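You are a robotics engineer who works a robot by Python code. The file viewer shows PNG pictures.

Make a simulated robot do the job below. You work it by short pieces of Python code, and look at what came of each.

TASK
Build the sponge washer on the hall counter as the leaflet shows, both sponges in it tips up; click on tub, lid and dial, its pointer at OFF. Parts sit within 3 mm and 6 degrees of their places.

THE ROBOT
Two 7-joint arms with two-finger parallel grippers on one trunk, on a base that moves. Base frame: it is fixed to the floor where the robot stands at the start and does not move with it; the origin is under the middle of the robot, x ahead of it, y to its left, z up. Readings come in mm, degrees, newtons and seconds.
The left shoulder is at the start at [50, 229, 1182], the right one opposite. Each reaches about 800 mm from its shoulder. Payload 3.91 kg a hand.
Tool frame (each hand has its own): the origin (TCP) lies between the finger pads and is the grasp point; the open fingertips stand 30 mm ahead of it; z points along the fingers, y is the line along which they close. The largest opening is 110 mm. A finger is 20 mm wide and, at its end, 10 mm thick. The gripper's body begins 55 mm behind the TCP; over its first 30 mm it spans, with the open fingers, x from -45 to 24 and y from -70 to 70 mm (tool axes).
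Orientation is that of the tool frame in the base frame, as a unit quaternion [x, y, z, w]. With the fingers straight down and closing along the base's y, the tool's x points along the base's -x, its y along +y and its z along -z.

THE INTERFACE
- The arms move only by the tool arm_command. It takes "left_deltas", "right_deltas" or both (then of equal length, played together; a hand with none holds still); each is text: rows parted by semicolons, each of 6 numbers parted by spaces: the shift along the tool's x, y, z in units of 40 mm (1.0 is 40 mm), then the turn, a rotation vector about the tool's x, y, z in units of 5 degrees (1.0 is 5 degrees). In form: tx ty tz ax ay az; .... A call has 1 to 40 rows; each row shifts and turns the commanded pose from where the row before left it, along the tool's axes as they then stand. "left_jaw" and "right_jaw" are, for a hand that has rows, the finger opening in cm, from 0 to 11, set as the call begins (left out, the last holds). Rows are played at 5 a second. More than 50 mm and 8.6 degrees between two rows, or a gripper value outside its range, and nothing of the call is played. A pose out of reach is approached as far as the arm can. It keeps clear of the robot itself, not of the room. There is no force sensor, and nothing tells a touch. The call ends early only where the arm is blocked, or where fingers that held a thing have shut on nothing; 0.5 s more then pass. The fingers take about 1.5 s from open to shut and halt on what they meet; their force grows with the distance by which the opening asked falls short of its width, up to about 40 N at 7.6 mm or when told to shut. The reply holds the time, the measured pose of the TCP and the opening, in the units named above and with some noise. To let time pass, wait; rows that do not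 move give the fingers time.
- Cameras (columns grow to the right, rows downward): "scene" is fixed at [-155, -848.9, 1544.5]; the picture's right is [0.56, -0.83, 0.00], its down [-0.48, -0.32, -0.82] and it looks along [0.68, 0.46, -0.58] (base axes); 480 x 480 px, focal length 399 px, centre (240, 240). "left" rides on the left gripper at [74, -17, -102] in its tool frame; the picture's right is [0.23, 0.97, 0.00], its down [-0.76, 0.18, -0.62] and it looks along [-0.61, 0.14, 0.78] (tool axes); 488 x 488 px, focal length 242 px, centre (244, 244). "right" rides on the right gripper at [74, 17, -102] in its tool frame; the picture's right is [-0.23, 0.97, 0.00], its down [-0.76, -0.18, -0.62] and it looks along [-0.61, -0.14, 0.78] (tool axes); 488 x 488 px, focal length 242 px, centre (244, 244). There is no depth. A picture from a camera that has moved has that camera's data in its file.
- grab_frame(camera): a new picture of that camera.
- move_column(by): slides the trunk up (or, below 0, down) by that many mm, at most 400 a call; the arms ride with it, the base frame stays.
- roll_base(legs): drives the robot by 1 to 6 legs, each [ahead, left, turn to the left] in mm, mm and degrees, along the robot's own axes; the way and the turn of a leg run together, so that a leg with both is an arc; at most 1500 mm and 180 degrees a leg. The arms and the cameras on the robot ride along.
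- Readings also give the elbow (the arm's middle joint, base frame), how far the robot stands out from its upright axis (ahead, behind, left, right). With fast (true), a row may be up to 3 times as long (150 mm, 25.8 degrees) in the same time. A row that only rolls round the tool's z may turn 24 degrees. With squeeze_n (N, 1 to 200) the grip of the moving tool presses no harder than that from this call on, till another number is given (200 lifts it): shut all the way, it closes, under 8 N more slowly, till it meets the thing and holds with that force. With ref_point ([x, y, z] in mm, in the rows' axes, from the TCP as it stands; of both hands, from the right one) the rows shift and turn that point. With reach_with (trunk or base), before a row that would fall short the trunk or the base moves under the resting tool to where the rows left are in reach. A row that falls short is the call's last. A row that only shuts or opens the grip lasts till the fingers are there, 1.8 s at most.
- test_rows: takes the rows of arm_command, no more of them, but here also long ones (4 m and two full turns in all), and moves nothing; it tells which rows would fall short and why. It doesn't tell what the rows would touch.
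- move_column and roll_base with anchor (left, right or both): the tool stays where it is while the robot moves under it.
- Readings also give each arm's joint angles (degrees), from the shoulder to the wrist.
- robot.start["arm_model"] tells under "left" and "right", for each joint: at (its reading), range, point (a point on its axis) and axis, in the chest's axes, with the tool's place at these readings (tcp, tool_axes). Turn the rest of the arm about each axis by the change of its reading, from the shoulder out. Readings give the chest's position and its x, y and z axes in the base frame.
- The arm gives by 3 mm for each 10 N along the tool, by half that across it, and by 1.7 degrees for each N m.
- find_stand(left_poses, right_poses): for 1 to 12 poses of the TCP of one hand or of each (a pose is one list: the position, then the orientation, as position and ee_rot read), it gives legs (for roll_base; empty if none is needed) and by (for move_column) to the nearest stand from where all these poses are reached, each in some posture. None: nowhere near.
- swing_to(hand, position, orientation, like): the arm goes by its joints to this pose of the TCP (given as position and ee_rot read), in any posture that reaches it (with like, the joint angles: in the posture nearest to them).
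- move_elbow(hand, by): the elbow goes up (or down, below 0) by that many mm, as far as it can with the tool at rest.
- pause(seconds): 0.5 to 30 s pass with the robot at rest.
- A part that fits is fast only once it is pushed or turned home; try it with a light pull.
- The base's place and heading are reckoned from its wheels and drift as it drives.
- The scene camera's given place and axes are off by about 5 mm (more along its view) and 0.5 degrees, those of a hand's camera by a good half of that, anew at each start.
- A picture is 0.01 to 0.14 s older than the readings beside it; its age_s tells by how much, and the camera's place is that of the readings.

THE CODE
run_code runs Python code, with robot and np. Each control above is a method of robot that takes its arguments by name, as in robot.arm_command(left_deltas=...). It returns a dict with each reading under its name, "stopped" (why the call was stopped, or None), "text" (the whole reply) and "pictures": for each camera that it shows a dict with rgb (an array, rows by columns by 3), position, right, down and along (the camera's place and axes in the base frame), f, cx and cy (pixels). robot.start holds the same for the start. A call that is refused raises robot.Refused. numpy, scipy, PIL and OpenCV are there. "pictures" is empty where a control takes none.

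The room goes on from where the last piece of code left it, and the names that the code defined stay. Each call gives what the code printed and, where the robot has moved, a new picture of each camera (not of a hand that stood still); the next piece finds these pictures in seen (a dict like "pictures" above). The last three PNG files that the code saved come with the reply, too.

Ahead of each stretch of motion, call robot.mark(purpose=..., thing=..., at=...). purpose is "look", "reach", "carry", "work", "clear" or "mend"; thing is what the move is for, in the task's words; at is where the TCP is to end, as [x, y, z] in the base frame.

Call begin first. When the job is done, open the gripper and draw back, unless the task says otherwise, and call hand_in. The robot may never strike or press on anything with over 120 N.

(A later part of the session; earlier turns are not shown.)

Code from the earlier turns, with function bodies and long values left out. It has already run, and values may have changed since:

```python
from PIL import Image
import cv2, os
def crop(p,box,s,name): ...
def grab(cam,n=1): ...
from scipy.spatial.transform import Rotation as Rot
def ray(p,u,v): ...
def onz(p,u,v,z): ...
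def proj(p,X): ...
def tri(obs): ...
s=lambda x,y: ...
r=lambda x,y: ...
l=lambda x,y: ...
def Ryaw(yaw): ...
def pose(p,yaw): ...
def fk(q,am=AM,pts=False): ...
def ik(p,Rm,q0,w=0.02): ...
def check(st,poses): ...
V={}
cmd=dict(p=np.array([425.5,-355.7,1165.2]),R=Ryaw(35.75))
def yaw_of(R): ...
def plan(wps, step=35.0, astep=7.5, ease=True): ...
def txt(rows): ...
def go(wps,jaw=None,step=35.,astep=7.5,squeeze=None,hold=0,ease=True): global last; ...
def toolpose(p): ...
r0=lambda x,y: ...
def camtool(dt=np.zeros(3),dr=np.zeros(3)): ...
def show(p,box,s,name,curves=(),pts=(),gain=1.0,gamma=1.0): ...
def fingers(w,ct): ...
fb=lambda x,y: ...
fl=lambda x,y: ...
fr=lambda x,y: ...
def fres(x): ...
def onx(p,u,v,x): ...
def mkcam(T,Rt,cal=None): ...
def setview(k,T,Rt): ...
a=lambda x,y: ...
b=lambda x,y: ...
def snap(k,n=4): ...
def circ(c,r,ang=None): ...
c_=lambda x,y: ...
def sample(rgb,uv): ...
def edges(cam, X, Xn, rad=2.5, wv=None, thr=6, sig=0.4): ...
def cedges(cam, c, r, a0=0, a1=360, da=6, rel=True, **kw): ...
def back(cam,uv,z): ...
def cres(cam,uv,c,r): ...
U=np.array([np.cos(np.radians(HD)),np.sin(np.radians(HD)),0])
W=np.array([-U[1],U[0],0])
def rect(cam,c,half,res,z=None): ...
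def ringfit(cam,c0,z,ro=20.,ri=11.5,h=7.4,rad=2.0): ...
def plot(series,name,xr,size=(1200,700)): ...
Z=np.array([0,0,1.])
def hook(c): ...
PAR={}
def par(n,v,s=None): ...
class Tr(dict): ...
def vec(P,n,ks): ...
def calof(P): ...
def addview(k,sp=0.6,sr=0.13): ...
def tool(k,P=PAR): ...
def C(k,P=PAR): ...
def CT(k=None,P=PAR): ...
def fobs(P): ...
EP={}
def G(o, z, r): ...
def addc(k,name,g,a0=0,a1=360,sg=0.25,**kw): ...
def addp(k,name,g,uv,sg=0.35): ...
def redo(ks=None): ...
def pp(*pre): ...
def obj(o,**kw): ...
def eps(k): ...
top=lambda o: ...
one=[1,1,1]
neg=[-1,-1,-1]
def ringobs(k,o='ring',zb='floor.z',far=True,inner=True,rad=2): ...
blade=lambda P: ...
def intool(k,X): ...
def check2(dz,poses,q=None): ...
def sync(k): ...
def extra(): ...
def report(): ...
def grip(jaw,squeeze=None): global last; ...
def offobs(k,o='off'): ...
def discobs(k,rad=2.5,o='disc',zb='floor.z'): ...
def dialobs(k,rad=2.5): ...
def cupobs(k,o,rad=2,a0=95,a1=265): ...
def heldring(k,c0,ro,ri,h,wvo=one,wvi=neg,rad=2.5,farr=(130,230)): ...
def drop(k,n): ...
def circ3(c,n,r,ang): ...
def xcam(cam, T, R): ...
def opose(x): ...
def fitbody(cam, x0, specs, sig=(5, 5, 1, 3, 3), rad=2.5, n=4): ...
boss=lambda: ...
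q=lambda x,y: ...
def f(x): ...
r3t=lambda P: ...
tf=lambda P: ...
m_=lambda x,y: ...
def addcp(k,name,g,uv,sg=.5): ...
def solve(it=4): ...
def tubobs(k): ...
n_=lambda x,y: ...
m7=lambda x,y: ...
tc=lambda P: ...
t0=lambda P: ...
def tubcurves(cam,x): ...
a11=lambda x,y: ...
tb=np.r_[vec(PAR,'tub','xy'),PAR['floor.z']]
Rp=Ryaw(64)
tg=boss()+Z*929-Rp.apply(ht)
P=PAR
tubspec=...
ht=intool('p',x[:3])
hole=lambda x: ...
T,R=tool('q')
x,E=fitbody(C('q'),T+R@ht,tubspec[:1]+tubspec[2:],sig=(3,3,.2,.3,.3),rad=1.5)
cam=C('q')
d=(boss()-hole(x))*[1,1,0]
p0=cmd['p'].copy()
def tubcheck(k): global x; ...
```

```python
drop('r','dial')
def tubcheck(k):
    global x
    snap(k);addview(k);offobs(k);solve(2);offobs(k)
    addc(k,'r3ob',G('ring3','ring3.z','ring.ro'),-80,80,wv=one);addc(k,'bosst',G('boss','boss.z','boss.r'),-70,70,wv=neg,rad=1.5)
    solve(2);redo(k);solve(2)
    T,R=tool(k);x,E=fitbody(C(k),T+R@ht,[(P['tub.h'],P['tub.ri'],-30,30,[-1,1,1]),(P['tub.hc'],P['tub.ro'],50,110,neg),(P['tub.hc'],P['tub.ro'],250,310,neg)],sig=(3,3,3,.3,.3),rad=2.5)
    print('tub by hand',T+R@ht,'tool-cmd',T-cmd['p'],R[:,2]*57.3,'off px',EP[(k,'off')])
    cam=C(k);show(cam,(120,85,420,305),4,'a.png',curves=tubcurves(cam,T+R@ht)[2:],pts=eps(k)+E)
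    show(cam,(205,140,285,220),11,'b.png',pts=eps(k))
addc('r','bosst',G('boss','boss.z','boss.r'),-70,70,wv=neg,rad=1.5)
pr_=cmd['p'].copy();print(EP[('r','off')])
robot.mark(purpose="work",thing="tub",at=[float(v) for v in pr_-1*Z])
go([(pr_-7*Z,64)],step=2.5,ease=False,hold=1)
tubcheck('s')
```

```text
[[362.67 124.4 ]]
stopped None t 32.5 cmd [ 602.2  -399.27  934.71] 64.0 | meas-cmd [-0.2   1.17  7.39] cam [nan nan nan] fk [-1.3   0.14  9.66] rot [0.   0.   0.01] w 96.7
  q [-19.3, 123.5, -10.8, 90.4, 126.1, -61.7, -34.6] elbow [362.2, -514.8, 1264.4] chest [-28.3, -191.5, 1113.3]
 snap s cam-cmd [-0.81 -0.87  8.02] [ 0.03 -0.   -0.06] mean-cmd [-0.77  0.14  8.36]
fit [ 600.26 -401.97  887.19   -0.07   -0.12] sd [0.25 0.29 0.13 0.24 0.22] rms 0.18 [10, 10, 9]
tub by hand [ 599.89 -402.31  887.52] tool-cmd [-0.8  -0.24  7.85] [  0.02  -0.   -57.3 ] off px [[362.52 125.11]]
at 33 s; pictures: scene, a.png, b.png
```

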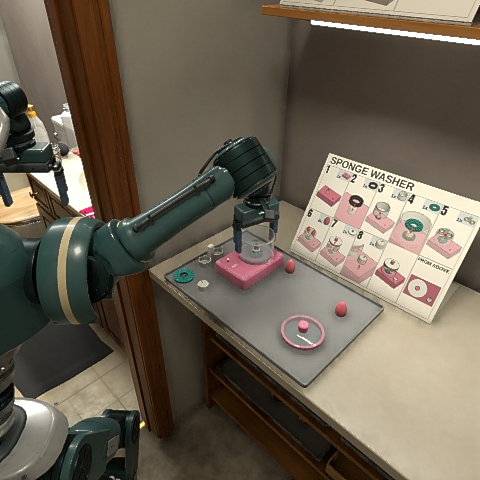

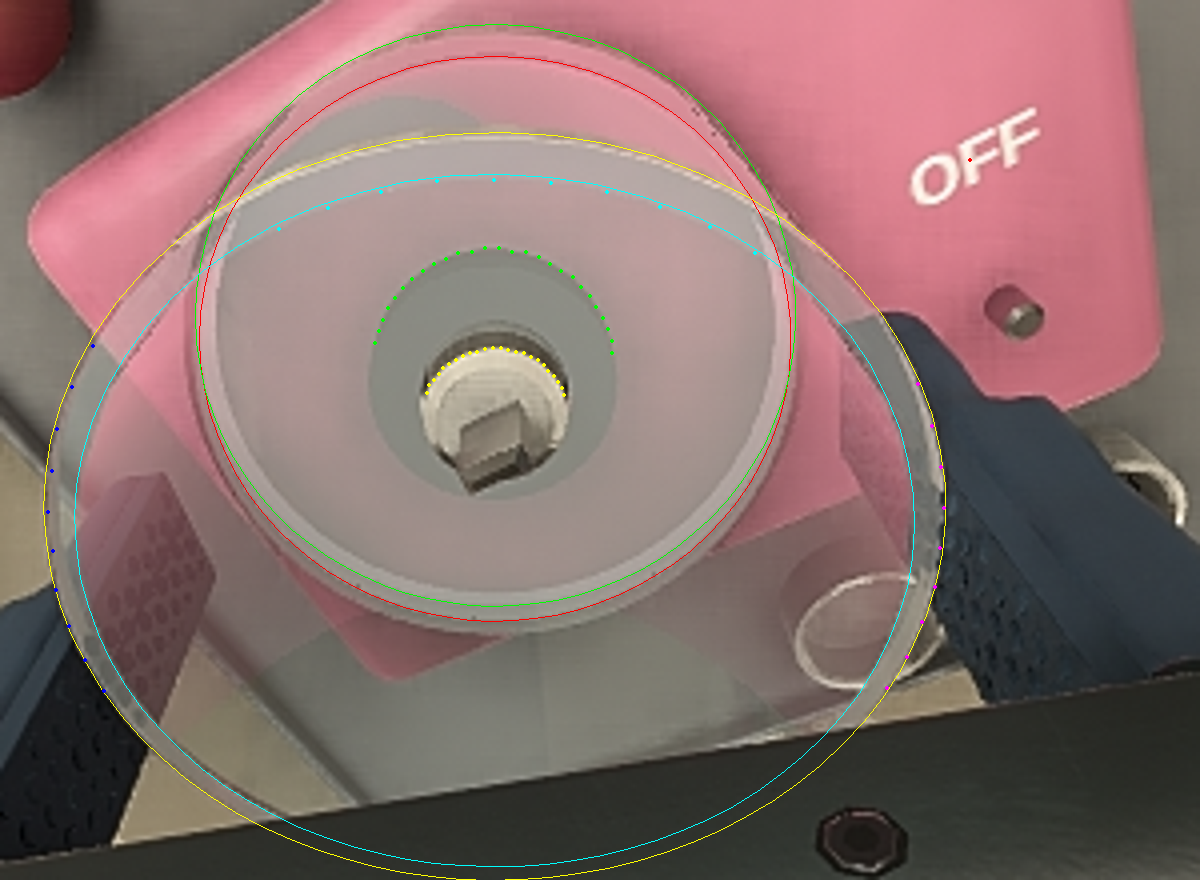

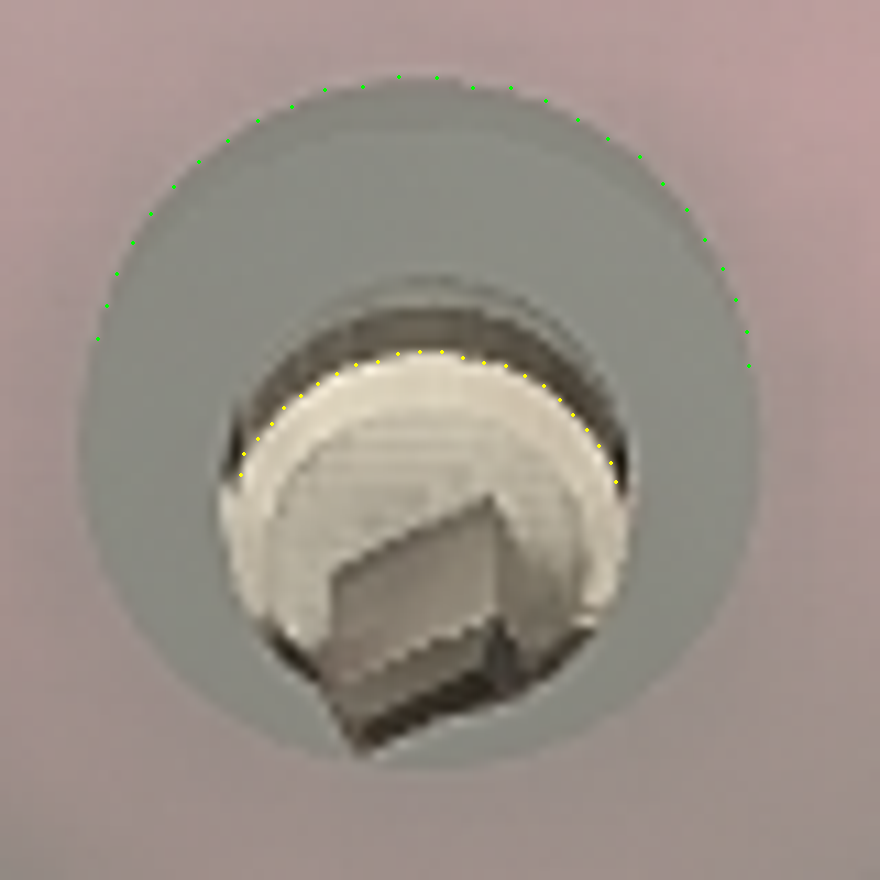

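```python
pp_=cmd['p'].copy();pp_[2]=946.8
go([(pp_,64)],step=4,ease=False)
snap('t')
def side(ks,box,s,name,**kw):
    ims=[show(V[k],box,s,'tmp.jpg',**kw) for k in ks]
    im=Image.new('RGB',(sum(i.width for i in ims),ims[0].height));x_=0
    for i in ims: im.paste(i,(x_,0));x_+=i.width
    im.save(name)
side('st',(210,140,280,220),10,'b.png')
def shift(k1,k2,box):
    A=V[k1]['rgb'].mean(2).astype(np.float32);B=V[k2]['rgb'].mean(2).astype(np.float32)
    t=A[box[1]:box[3],box[0]:box[2]];M=np.array([[1,0,box[0]],[0,1,box[1]]],np.float32)
    m=12;x0,y0=max(box[0]-m,0),max(box[1]-m,0)
    r_=cv2.matchTemplate(B[y0:box[3]+m,x0:box[2]+m],t,cv2.TM_CCOEFF_NORMED);loc=cv2.minMaxLoc(r_)[3];M[:,2]=[x0+loc[0],y0+loc[1]]
    try: cc,M=cv2.findTransformECC(t,B,M,cv2.MOTION_TRANSLATION,(3,60,1e-5),None,3)
    except Exception as e: cc=0
    return M[:,2]-box[:2],round(cc,3)
for n,b_ in dict(off=(342,105,388,142),boss=(232,172,256,200),sponge=(78,50,145,115),basecorner=(122,122,145,145)).items(): print(n,shift('r','s',b_),shift('s','t',b_))
```

```text
stopped None t 33.6 cmd [ 602.2  -399.27  946.8 ] 64.0 | meas-cmd [ 0.3   1.67 -4.3 ] cam [nan nan nan] fk [-0.67 -0.01 -3.56] rot [-0.28  0.23  0.01] w 96.7
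  q [-18.7, 123.7, -11.0, 90.9, 125.9, -62.0, -34.3] elbow [357.7, -517.0, 1266.4] chest [-25.4, -192.5, 1111.7]
 snap t cam-cmd [-0.72 -0.71 -3.59] [-0.19  0.23  0.13] mean-cmd [-0.36  0.32 -3.81]
off (array([-0.24,  0.75]), 0.996) (array([-0.05, -0.01]), 1.0)
boss (array([-0.43,  0.92]), 0.963) (array([-0.  ,  0.19]), 0.992)
sponge (array([-0.78,  0.41]), 0.999) (array([ 0.19, -0.65]), 0.999)
basecorner (array([-0.8 ,  0.53]), 0.998) (array([ 0.02, -0.04]), 1.0)
at 34 s; pictures: scene, b.png
```

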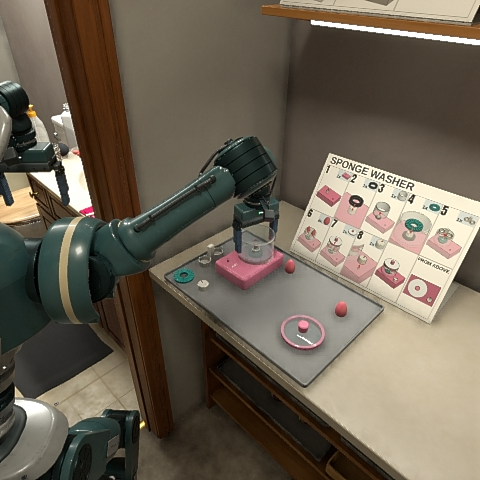

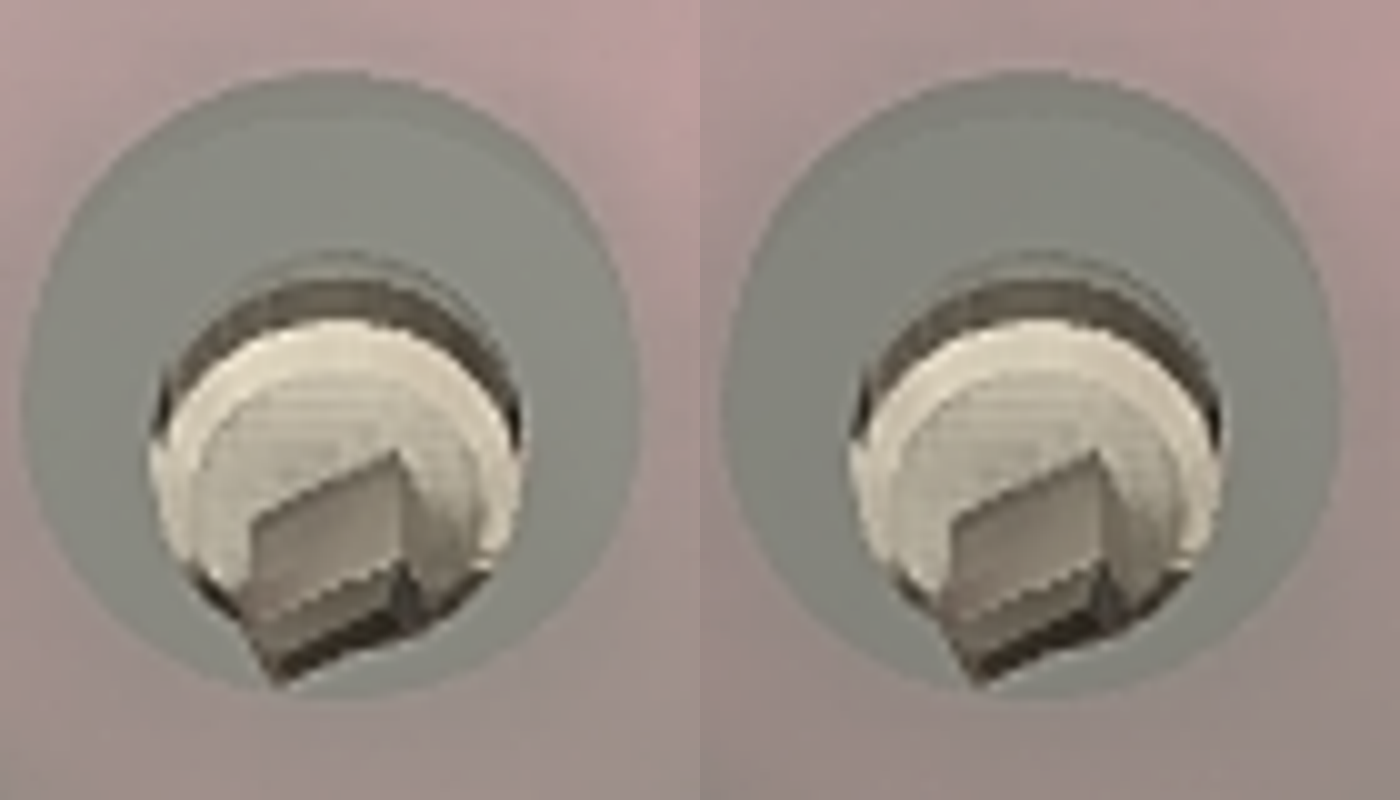

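```python
pp('disc','floor')
dc=np.r_[vec(PAR,'disc','xy'),852.4]
ser=[]
for k,A,B,al in [('b',-U,W,(-40,15)),('b',W,U,(-15,30)),('a',-U,W,(-40,15)),('a',W,U,(-15,30))]:
    cam=C(k);ts=np.arange(24,50,0.1);al=np.arange(*al,0.5)
    X=dc+ts[:,None,None]*A+al[None,:,None]*B
    I=sample(cam['rgb'],proj(cam,X)).mean(1);ser+=[(ts,I.mean(1)/300+0.4),(ts,(I[:,0]-I[:,2])/I.mean(1))]
    print(k,'tan',((dc+38*A-cam['position'])@A)/(cam['position'][2]-852))
plot(ser,'a.png',(24,50))
# finger silhouettes
ct=CT()
for k,w in [('k',39.5),('c',45.6),('a',109.9)]:
    cam=CT(k)
    for sy in (1,-1):
        out=[]
        for z_,t_ in [(24,10),(15,10),(8,10),(0,15),(-5,15),(-10,15),(-15,15),(-20,15),(-25,15),(-30,15)]:
            X=np.array([[9.5,sy*(w/2+t_),z_+dz] for dz in(-1,0,1)])
            uv=edges(cam,X,X+[0,0,.1],rad=5,thr=4)
            out.append(np.mean([sy*onx(ct,*q_,9.5)[1]-w/2 for q_ in uv]) if len(uv) else np.nan)
        print(k,sy,'ang',round(np.degrees(np.arctan2(abs(sy*(w/2+15)-15.5),58))),np.round(out,1))
```

```text
disc x=452.20(0.44) y=-268.71(0.47) h=6.18(0.16) ro=27.79(0.08) ri=11.34(0.07)
floor z=844.74(0.69)
b tan 0.5776551117337535
b tan 0.5216416122032952
a tan -0.06596471949153705
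a tan 0.40816221578829837
k 1 ang 18 [10.5 10.7 10.5 14.6 14.6 14.5 14.1 14.2 14.6 14.6]
k -1 ang 41 [10.1 10.1  9.6 14.8 14.8 14.7 14.3 14.5 14.9 14.9]
c 1 ang 21 [10.6 10.7 10.9 14.8 14.9 14.7 14.3 14.4 14.7 15.1]
c -1 ang 43 [10.2 10.3  9.8 15.  15.2 15.  14.5 14.5 15.  16.3]
a 1 ang 43 [10.9 11.1 10.8 15.  15.2 15.  14.6 14.7 15.1 15.1]
a -1 ang 56 [10.2 10.1  9.2 15.2 15.2 15.1 14.4 15.5 15.9 15.2]
at 34 s; pictures: a.png
```

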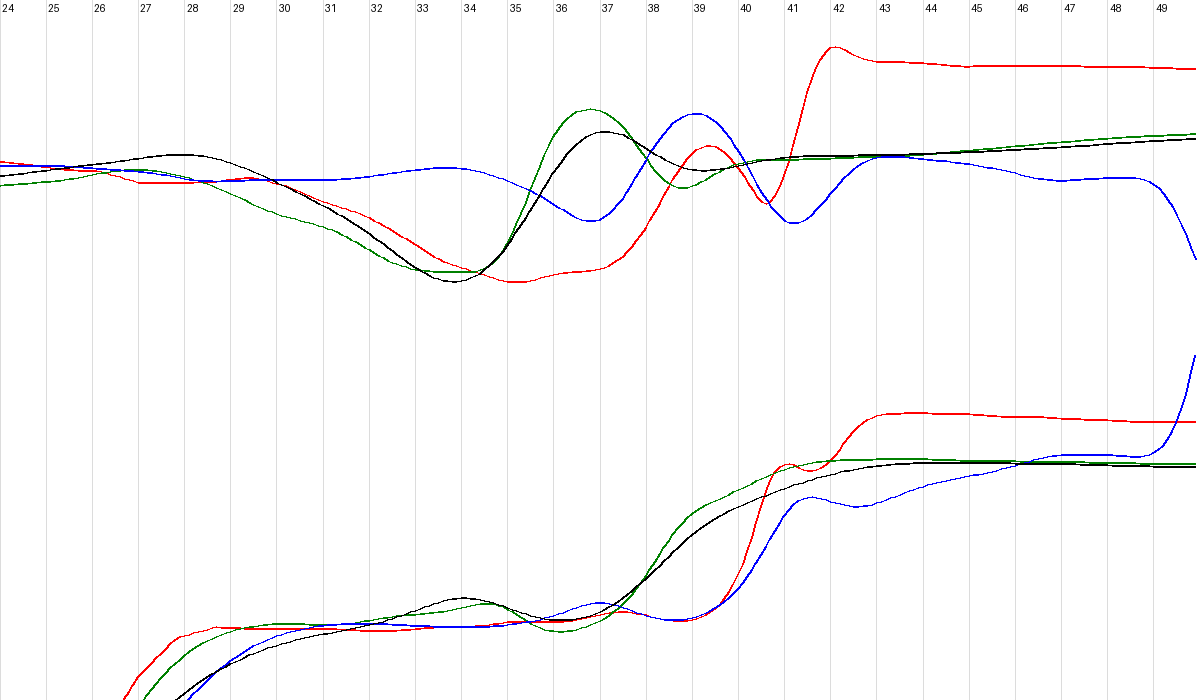

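```python
pn=cmd['p'].copy();pn[2]=943.3
robot.mark(purpose="clear",thing="tub",at=[602,-399,1000])
go([(pn,64)],step=4,ease=False)
grip(110)
go([(pn+[0,0,55],64)],step=25)
snap('u');addview('u')
Rd=Ryaw(120.4)
dg=np.r_[vec(PAR,'disc','xy'),PAR['floor.z']+31]+Rd.apply([2,0,0])
robot.mark(purpose="reach",thing="teal scrub disc",at=[float(v) for v in dg])
wp=[((540,-345,1000),88),((470,-283,950),116),(dg+18*Z,120.4)]
print(robot.test_rows(right_deltas=txt(plan(wp+[(dg,120.4)])[0]))['text'])
go(wp,jaw=60)
snap('v');addview('v')
discobs('v',3);solve();redo('v');solve();pp('disc','floor','vv')
print(intool('v',np.r_[vec(PAR,'disc','xy'),PAR['floor.z']]),tool('v')[0]-cmd['p'])
show(C('v'),(120,85,400,305),4,'a.png',pts=eps('v'))
show(C('u'),(120,65,400,285),4,'b.png')
```

```text
stopped None t 34.2 cmd [ 602.2  -399.27  943.3 ] 64.0 | meas-cmd [ 0.7  -0.33 -1.  ] cam [nan nan nan] fk [ 0.99  0.19 -0.05] rot [-0.06  0.1  -0.15] w 96.7
  q [-18.9, 123.4, -10.8, 90.6, 125.8, -61.9, -34.4] elbow [358.7, -517.2, 1267.3] chest [-25.2, -191.7, 1112.3]
stopped None t 34.8 cmd [ 602.2  -399.27  943.3 ] 64.0 | meas-cmd [ 0.5   1.47 -1.6 ] cam [nan nan nan] fk [ 0.65  1.57 -0.79] rot [ 0.16 -0.04  0.01] w 109.8
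  q [-18.9, 123.4, -10.8, 90.8, 125.8, -61.7, -34.2] elbow [360.8, -518.9, 1261.5] chest [-25.1, -191.5, 1112.1]
stopped None t 36.1 cmd [ 602.2  -399.27  998.3 ] 64.0 | meas-cmd [ 1.1   0.37 -0.6 ] cam [nan nan nan] fk [ 0.72  0.38 -0.5 ] rot [ 0.16 -0.04  0.01] w 109.8
  q [-12.8, 126.3, -11.0, 89.1, 128.7, -69.0, -36.0] elbow [344.7, -519.1, 1279.8] chest [-25.0, -191.5, 1112.0]
 snap u cam-cmd [-0.3   0.51 -0.85] [ 0.09 -0.07  0.04] mean-cmd [ 0.51  0.42 -0.65]
every row is in reach
stopped None t 38.7 cmd [ 453.22 -270.44  893.74] 120.4 | meas-cmd [-0.72 -0.26 -1.94] cam [nan nan nan] fk [ 0.61  1.1  -0.11] rot [-0.07 -0.36  0.01] w 59.4
  q [-26.1, 129.5, 1.6, 125.4, 107.1, -47.7, -45.8] elbow [372.0, -483.2, 1280.2] chest [-25.2, -191.5, 1112.5]
 snap v cam-cmd [-0.82  1.12 -0.83] [-0.1  -0.18  0.19] mean-cmd [-0.31  0.65 -0.96]
disc x=452.17(0.36) y=-268.64(0.43) h=5.96(0.13) ro=27.87(0.07) ri=11.28(0.05)
floor z=844.77(0.68)
vv x=-0.04(0.37) y=0.00(0.32) z=0.04(0.33) a=0.02(0.13) b=0.08(0.12) c=0.00(0.13)
[-1.41  0.08 48.05] [-0.35  0.66 -0.92]
at 39 s; pictures: scene, right, a.png, b.png
```

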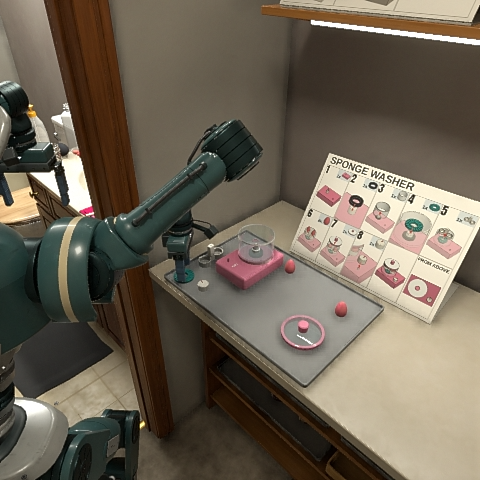

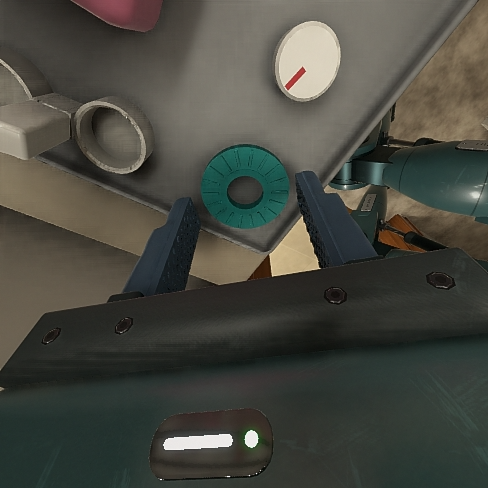

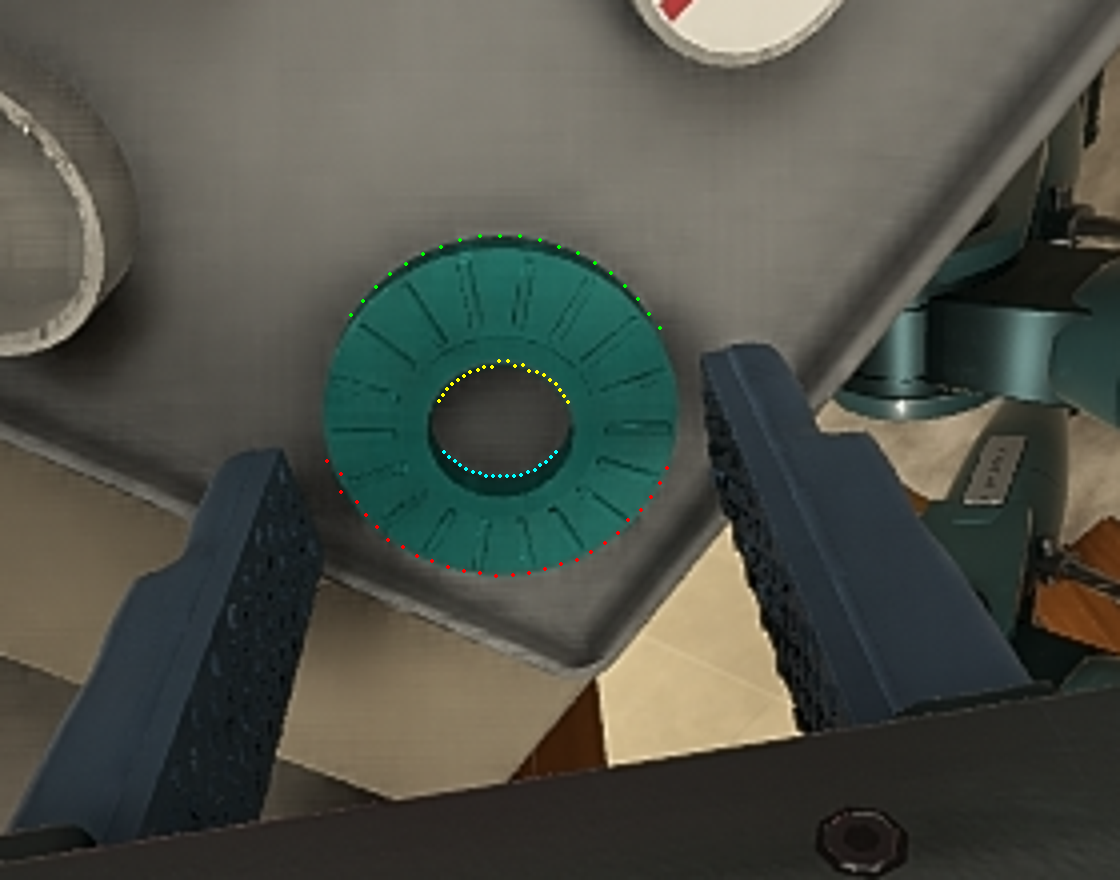

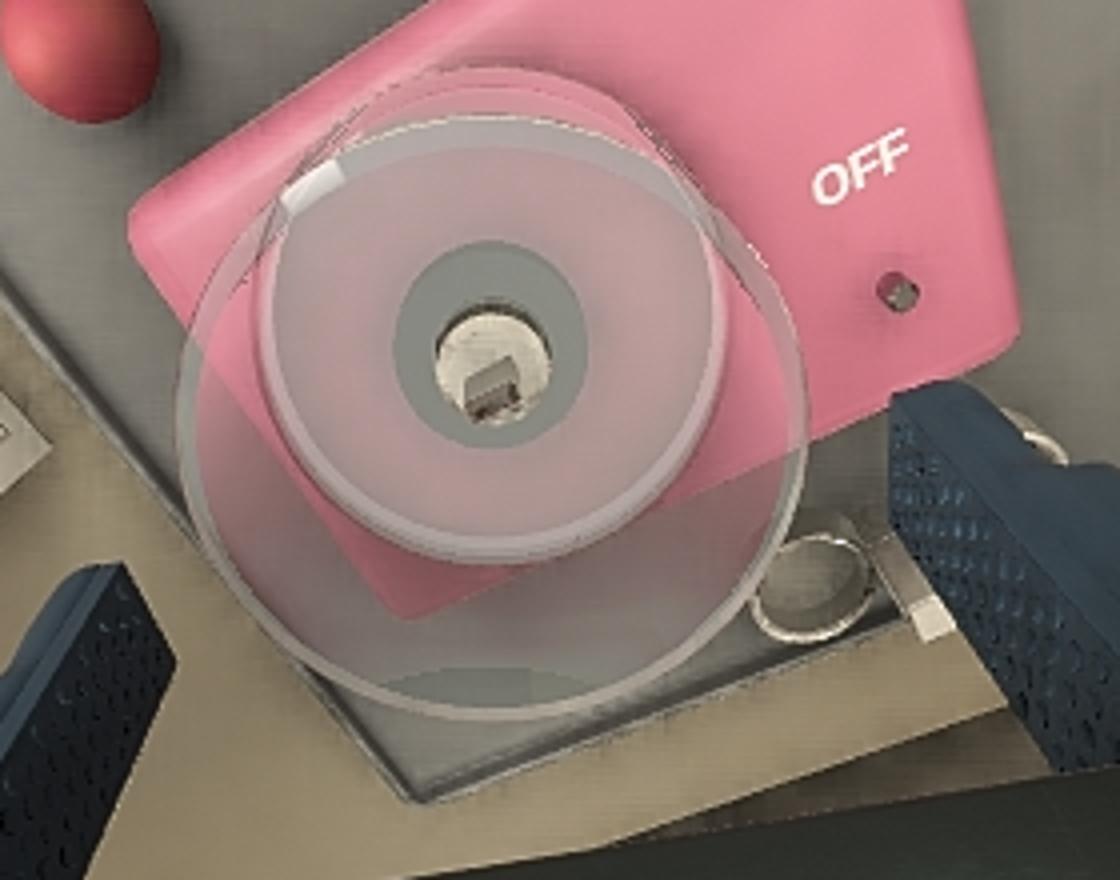

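```python
p0=cmd['p'].copy();d=Rd.apply([0.6,0.08,0])
go([(p0+d-6*Z,120.4),(p0+d-17.4*Z,120.4)],step=6)
snap('w');addview('w')
discobs('w',3);solve();redo('w');solve();pp('disc','floor','vw')
hd=intool('w',np.r_[vec(PAR,'disc','xy'),PAR['floor.z']]);print(hd,tool('w')[0]-cmd['p'])
show(C('w'),(160,125,360,275),6,'a.png',pts=eps('w'))
if hd[2]<31.6 and abs(hd[1])<1.2: grip(0,12)
```

```text
stopped None t 39.7 cmd [ 453.45 -271.    876.34] 120.4 | meas-cmd [-0.25  0.4   0.26] cam [nan nan nan] fk [ 0.68  0.78 -0.24] rot [-0.11 -0.2   0.01] w 59.4
  q [-29.8, 129.4, 1.9, 124.9, 104.4, -45.3, -44.2] elbow [383.0, -478.1, 1274.1] chest [-25.1, -191.5, 1112.5]
 snap w cam-cmd [-0.52 -0.14 -1.28] [-0.07 -0.13  0.09] mean-cmd [-0.03  0.35 -0.42]
disc x=452.08(0.31) y=-268.49(0.41) h=5.76(0.12) ro=27.94(0.07) ri=11.25(0.05)
floor z=844.84(0.67)
vw x=0.06(0.32) y=-0.36(0.29) z=-0.37(0.30) a=0.00(0.12) b=0.02(0.12) c=0.00(0.13)
[-2.94 -0.05 30.7 ] [ 0.03 -0.02 -0.79]
stopped None t 40.5 cmd [ 453.45 -271.    876.34] 120.4 | meas-cmd [-0.15  0.5   0.36] cam [nan nan nan] fk [ 0.98  1.05 -0.23] rot [-0.07 -0.36  0.01] w 54.3
  q [-29.8, 129.4, 1.9, 124.9, 104.3, -45.2, -44.2] elbow [383.0, -478.1, 1274.1] chest [-25.1, -191.5, 1112.5]
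at 41 s; pictures: scene, right, a.png
```

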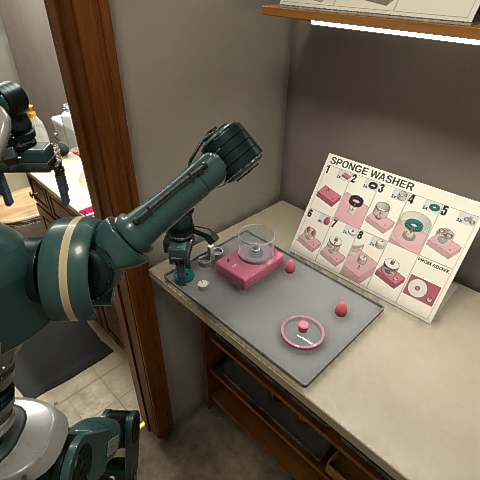

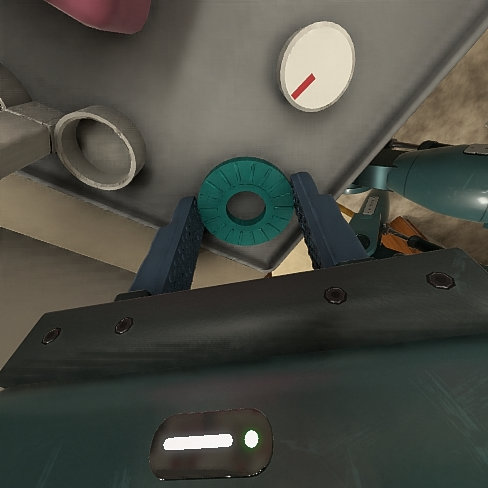

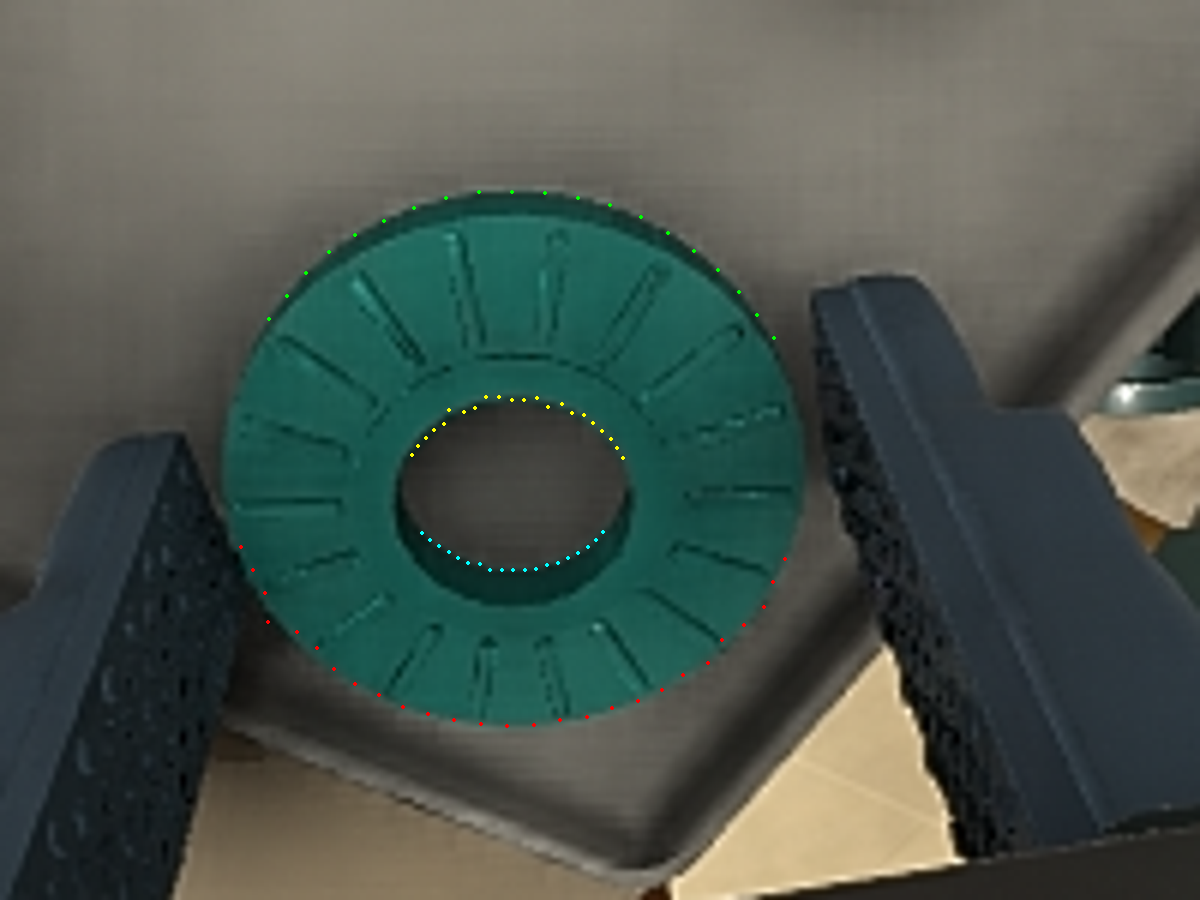

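```python
Rp=Ryaw(85);tg=boss()+Z*962-Rp.apply(hd)
robot.mark(purpose="carry",thing="teal scrub disc",at=[float(v) for v in boss()+Z*899.3-Rp.apply(hd)])
p0=cmd['p'].copy()
go([(p0+[1,-2,30],120),((480,-297,965),112),((545,-352,1000),96),(tg,85)])
snap('x');addview('x');offobs('x');dialobs('x');solve(2)
obj('tub2',x=600.2,y=-402.1,z=887)
t2=lambda n:(lambda P:P['tub2.z']+P['tub.'+n])
def tub2obs(k,rngs=((70,290),)):
    for i,(a0,a1) in enumerate(rngs):
        addc(k,'t2i%d'%i,G('tub2',t2('h'),'tub.ri'),a0,a1,wv=one,rad=1.5,thr=4)
    addc(k,'t2n',G('tub2',t2('h'),'tub.ri'),-30,30,wv=[-1,1,1],rad=2,thr=.5)
offobs('u');addc('u','r3ob',G('ring3','ring3.z','ring.ro'),-80,80,wv=one);addc('u','bosst',G('boss','boss.z','boss.r'),-70,70,wv=neg,rad=1.5);dialobs('u');discobs('u');cupobs('u','cup2');tub2obs('u',((90,180),))
addp('u','pin','pin',(120+903/4,65+296/4))
for k in 'vw': dialobs(k,1.5);cupobs(k,'cup1')
solve(3);pp('tub2','boss','vx','vu')
par('disc.he',5);
dspec=[(0,P['disc.ro'],-60,60,[2,0,0]),(5,P['disc.ro'],130,230,[2,0,0]),(6,P['disc.ri'],-60,60,[-2,0,0]),(0,P['disc.ri'],125,235,[-2,0,0])]
T,R=tool('x');x,E=fitbody(C('x'),T+R@hd,dspec,sig=(3,3,.4,3,3));print(intool('x',x[:3]),hd)
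show(C('x'),(120,65,440,305),4,'a.png',pts=eps('x')+E)
```

```text
stopped None t 42.8 cmd [ 599.88 -404.84  992.7 ] 85.0 | meas-cmd [-1.18  0.34 -2.5 ] cam [nan nan nan] fk [-0.17  0.27 -0.31] rot [-0.07  0.25 -0.03] w 54.3
  q [-10.8, 123.1, -10.5, 90.0, 124.6, -70.6, -55.4] elbow [341.7, -533.2, 1270.0] chest [-25.2, -191.5, 1112.2]
 snap x cam-cmd [-0.47  0.56 -1.26] [-0.11  0.02  0.18] mean-cmd [-0.61  0.39 -1.36]
bad {('x', 'off'): 3.6}
bad {('x', 'off'): 2.5}
tub2 x=600.20(50.00) y=-402.10(50.00) z=887.00(50.00)
boss x=600.43(0.25) y=-401.88(0.31) z=903.96(0.70) r=11.05(0.04) zb=922.04(0.81) zt=906.03(0.83) rt=9.00(0.20)
vx x=-0.57(0.37) y=-0.57(0.36) z=-0.44(0.50) a=-0.06(0.12) b=-0.04(0.10) c=-0.06(0.10)
vu x=-1.47(0.23) y=-0.22(0.20) z=-0.48(0.31) a=0.06(0.07) b=-0.16(0.07) c=-0.15(0.05)
fit [ 598.9  -402.27  960.25    1.3    -0.21] sd [0.08 0.15 0.28 0.4  0.54] rms 0.29 [20, 17, 20, 19]
[-2.82  0.02 30.65] [-2.94 -0.05 30.7 ]
at 43 s; pictures: scene, right, a.png
```

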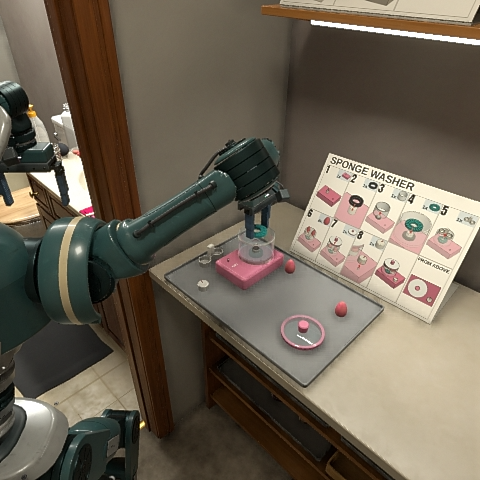

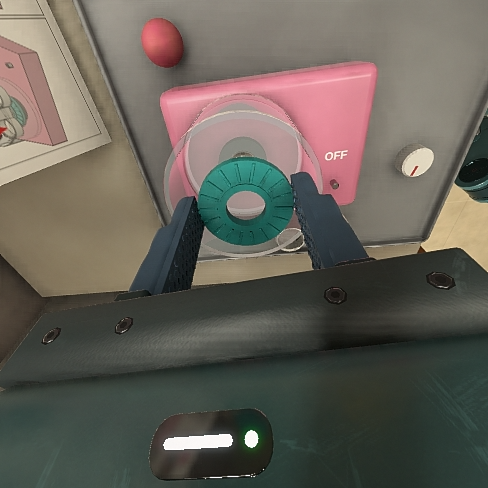

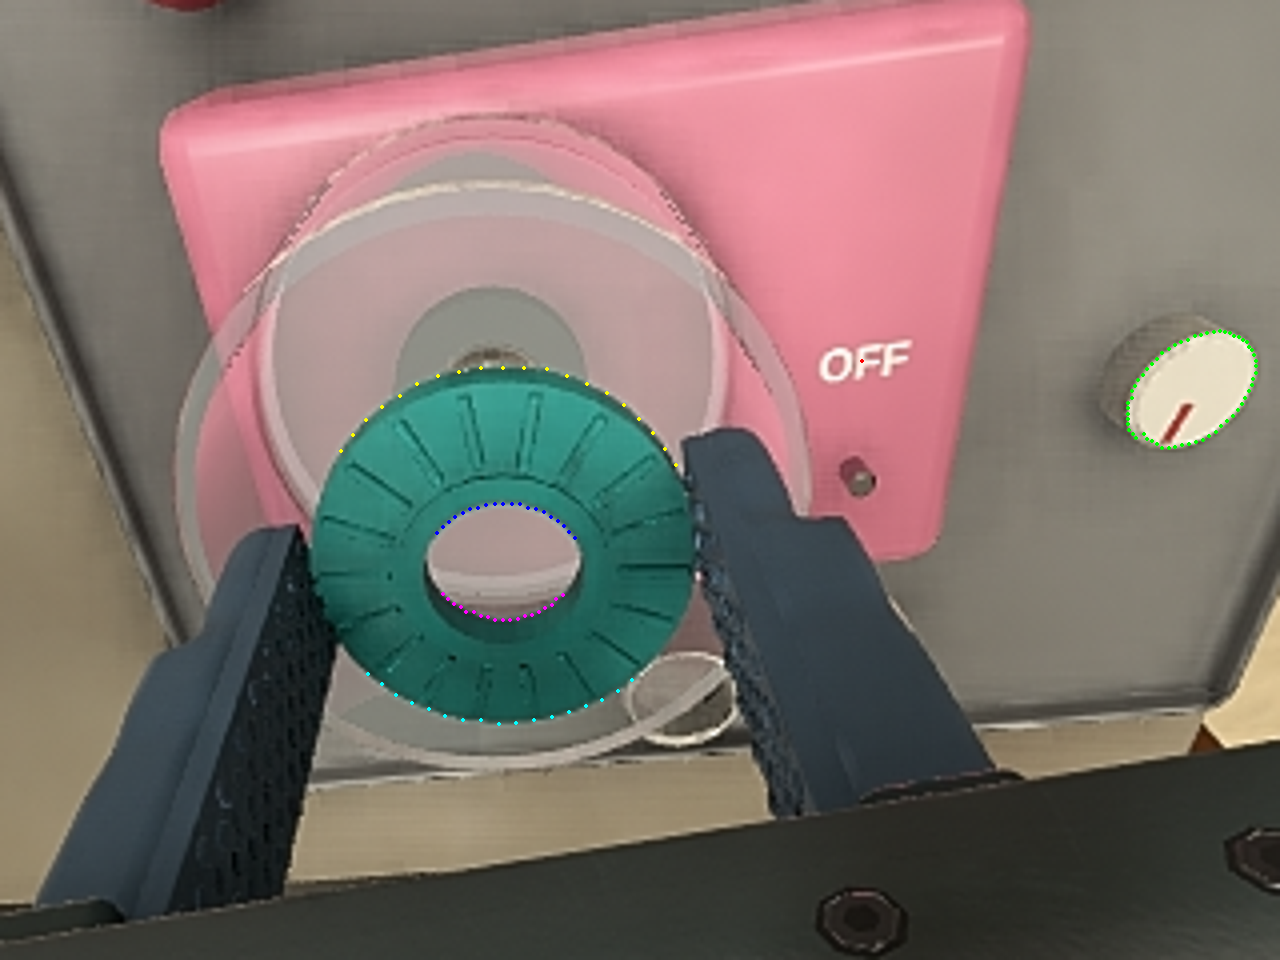

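```python
EPO={};B0=np.array([600.,-402,0])
def bpose(e,P=PAR):
    R=Rot.from_euler('z',P[e+'.t'],degrees=True).as_matrix()
    return B0+[P[e+'.x'],P[e+'.y'],0]-R@B0,R
def C(k,P=PAR):
    kk=k.rstrip('*');c=mkcam(*tool(kk,P),calof(P));c['rgb']=V[kk]['rgb']
    return xcam(c,*bpose(EPO[kk],P)) if k.endswith('*') else c
def eps(k): return [v for (kk,n),v in EP.items() if kk.rstrip('*')==k.rstrip('*') and len(v)]
obj('e1',x=(0,2),y=(0,2),t=(0,1));EPO['u']=EPO['x']='e1';CUR='e1'
for k,n_ in [('u','off'),('u','r3ob'),('u','bosst'),('u','pin'),('u','t2n'),('u','t2i0'),('x','off')]: drop(k,n_)
offobs('u*');offobs('x*');addc('u*','bosst',G('boss','boss.z','boss.r'),-70,70,wv=neg,rad=2.5)
addp('u*','pin','pin',(120+903/4,65+296/4));addp('x*','pin','pin',(120+862/4,65+483/4));cupobs('x','cup2',2,130,230);drop('x','cup2i')
solve(3);redo(['u*']);offobs('u*');offobs('x*');solve(2);pp('e1','vx','vu','boss')
u4=lambda x,y:(120+x/4,65+y/4)
addcp('u*','t2m',G('tub2',t2('hc'),'tub.ro'),[u4(174,430),u4(809,425),u4(500,721)],1)
addcp('x*','t2m',G('tub2',t2('hc'),'tub.ro'),[u4(174,475),u4(812,490),u4(500,769)],1)
solve(2);tub2obs('u*',((90,270),));tub2obs('x*',((165,185),(270,290)))
addc('u*','t2o',G('tub2',t2('hc'),'tub.ro'),70,290,rad=1.2,thr=4)
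solve(2);pp('tub2','e1','vx','vu','boss','tub')
def bw(X,e=None):
    T,R=bpose(e or CUR);return T+R@np.asarray(X,float)
boss=lambda:bw(np.r_[vec(PAR,'boss','xy'),0])
T,R=tool('x');x,E=fitbody(C('x'),T+R@hd,dspec,sig=(3,3,.4,3,3));print(boss(),bw(vec(PAR,'tub2','xyz')),T-cmd['p'],R[:,2]*57.3)
show(C('u'),(150,65,400,265),5,'a.png',pts=eps('u'))
```

```text
e1 x=1.26(0.18) y=0.04(0.21) t=0.06(0.13)
vx x=0.17(0.32) y=-0.64(0.34) z=0.07(0.40) a=-0.07(0.10) b=0.01(0.09) c=0.04(0.08)
vu x=-0.25(0.28) y=-0.09(0.28) z=-0.30(0.31) a=0.00(0.08) b=0.06(0.08) c=0.03(0.06)
boss x=600.15(0.26) y=-401.98(0.32) z=904.18(0.70) r=11.03(0.04) zb=922.24(0.81) zt=906.24(0.83) rt=8.98(0.20)
tub2 x=600.12(0.29) y=-401.92(0.40) z=887.51(0.81)
e1 x=1.25(0.17) y=0.02(0.20) t=0.05(0.12)
vx x=0.09(0.28) y=-0.59(0.26) z=0.03(0.31) a=-0.07(0.08) b=-0.00(0.08) c=0.04(0.07)
vu x=-0.23(0.26) y=-0.12(0.26) z=-0.34(0.27) a=0.02(0.07) b=0.07(0.07) c=0.03(0.06)
boss x=600.16(0.26) y=-401.96(0.32) z=904.18(0.70) r=11.03(0.04) zb=922.22(0.81) zt=906.23(0.83) rt=8.98(0.20)
tub x=609.09(0.47) y=-575.63(0.42) h=65.67(0.60) ro=48.82(0.22) ri=45.68(0.20) rh=11.50(0.08) zf=11.93(0.70) hc=65.55(0.59) rb=46.26(0.21) z0=7.83(0.70)
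fit [ 599.54 -402.3   960.71    1.34   -0.27] sd [0.08 0.15 0.27 0.4  0.52] rms 0.27 [20, 17, 20, 19]
[ 601.41 -401.94    0.  ] [ 601.37 -401.9   887.51] [-0.52 -0.2  -1.33] [ -0.09  -0.14 -57.3 ]
at 43 s; pictures: a.png
```

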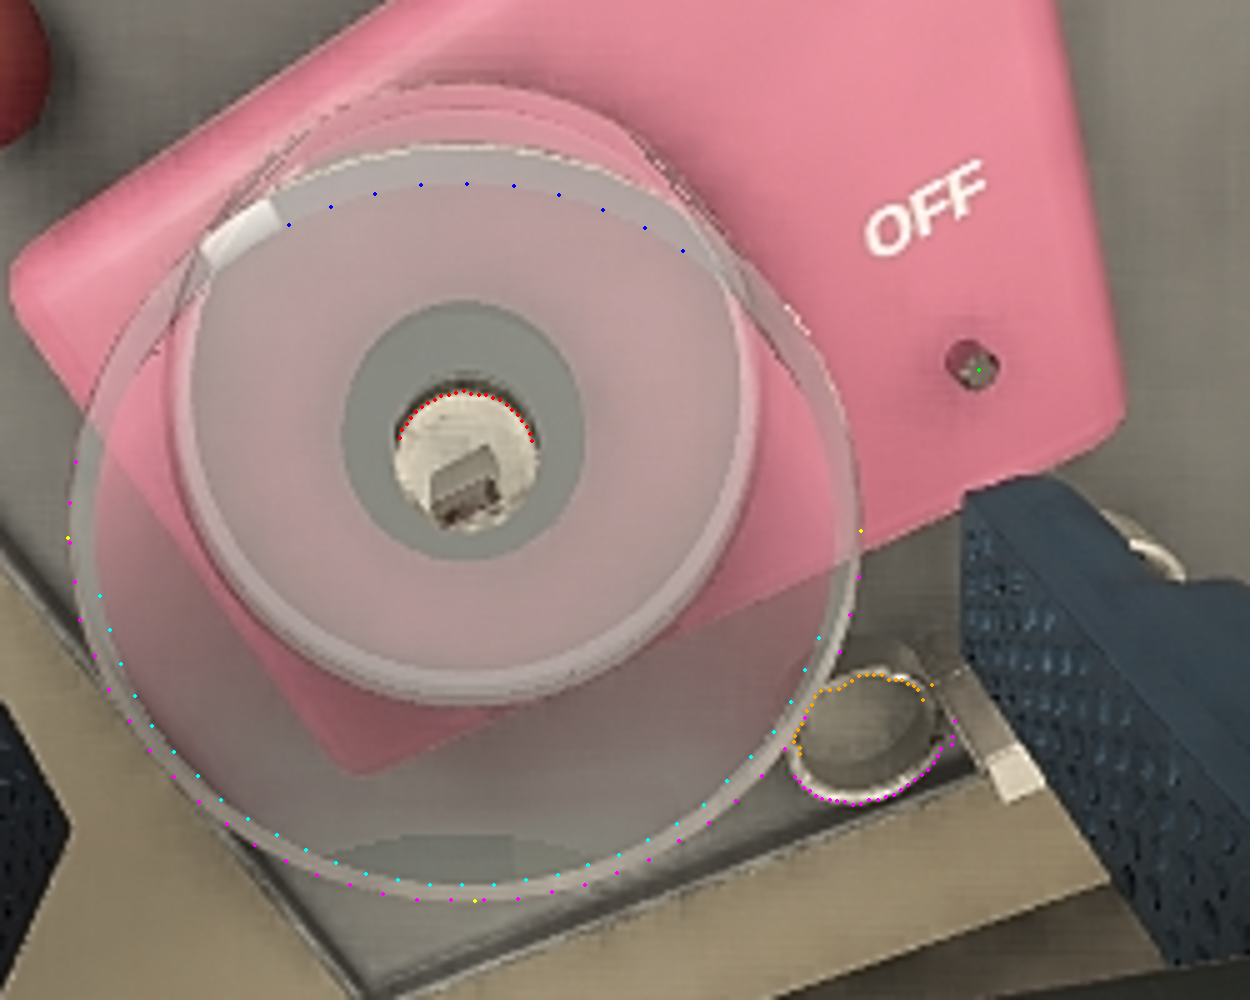

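```python
hd=intool('x',x[:3])
def locB(k,dial=True,t2r=(),extra=None):
    snap(k);addview(k);EPO[k]=CUR
    for i in range(2):
        offobs(k+'*')
        if dial: dialobs(k,2)
        addc(k+'*','t2n',G('tub2',t2('h'),'tub.ri'),-30,30,wv=[-1,1,1],rad=3,thr=.5)
        for j,(a0,a1) in enumerate(t2r): addc(k+'*','t2o%d'%j,G('tub2',t2('hc'),'tub.ro'),a0,a1,rad=2 if i==0 else 1.2,thr=4,da=3)
        if extra and i: extra(k)
        solve(2)
    T,R=tool(k);print(k,'tool-cmd',T-cmd['p'],'tilt',R[:2,2]*57.3,'yaw',yaw_of(Rot.from_matrix(R)));return T,R
d=(boss()-x[:3])*[1,1,0];p0=cmd['p'].copy()
go([(p0+d-9*Z,85),(p0+d-30*Z,85)],step=10)
T,R=locB('y',t2r=((55,80),(280,305)));X=T+R@hd;print(X,boss())
show(C('y'),(120,65,440,305),4,'a.png',pts=eps('y'))
```

```text
stopped None t 44.2 cmd [ 601.75 -404.49  962.7 ] 85.0 | meas-cmd [ 0.45  0.39 -1.7 ] cam [nan nan nan] fk [ 1.15  0.18 -0.47] rot [-0.25 -0.07  0.06] w 54.3
  q [-14.4, 120.9, -9.7, 90.3, 122.3, -67.2, -54.5] elbow [352.0, -531.2, 1256.0] chest [-25.1, -191.5, 1112.2]
 snap y cam-cmd [ 1.39 -0.28 -0.43] [-0.21 -0.11  0.19] mean-cmd [ 1.    0.1  -0.87]
y tool-cmd [ 0.5  -0.25 -1.1 ] tilt [ 0.04 -0.2 ] yaw 85.19256921111788
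[ 602.5  -402.03  930.93] [ 601.42 -401.9     0.  ]
at 44 s; pictures: scene, right, a.png
```

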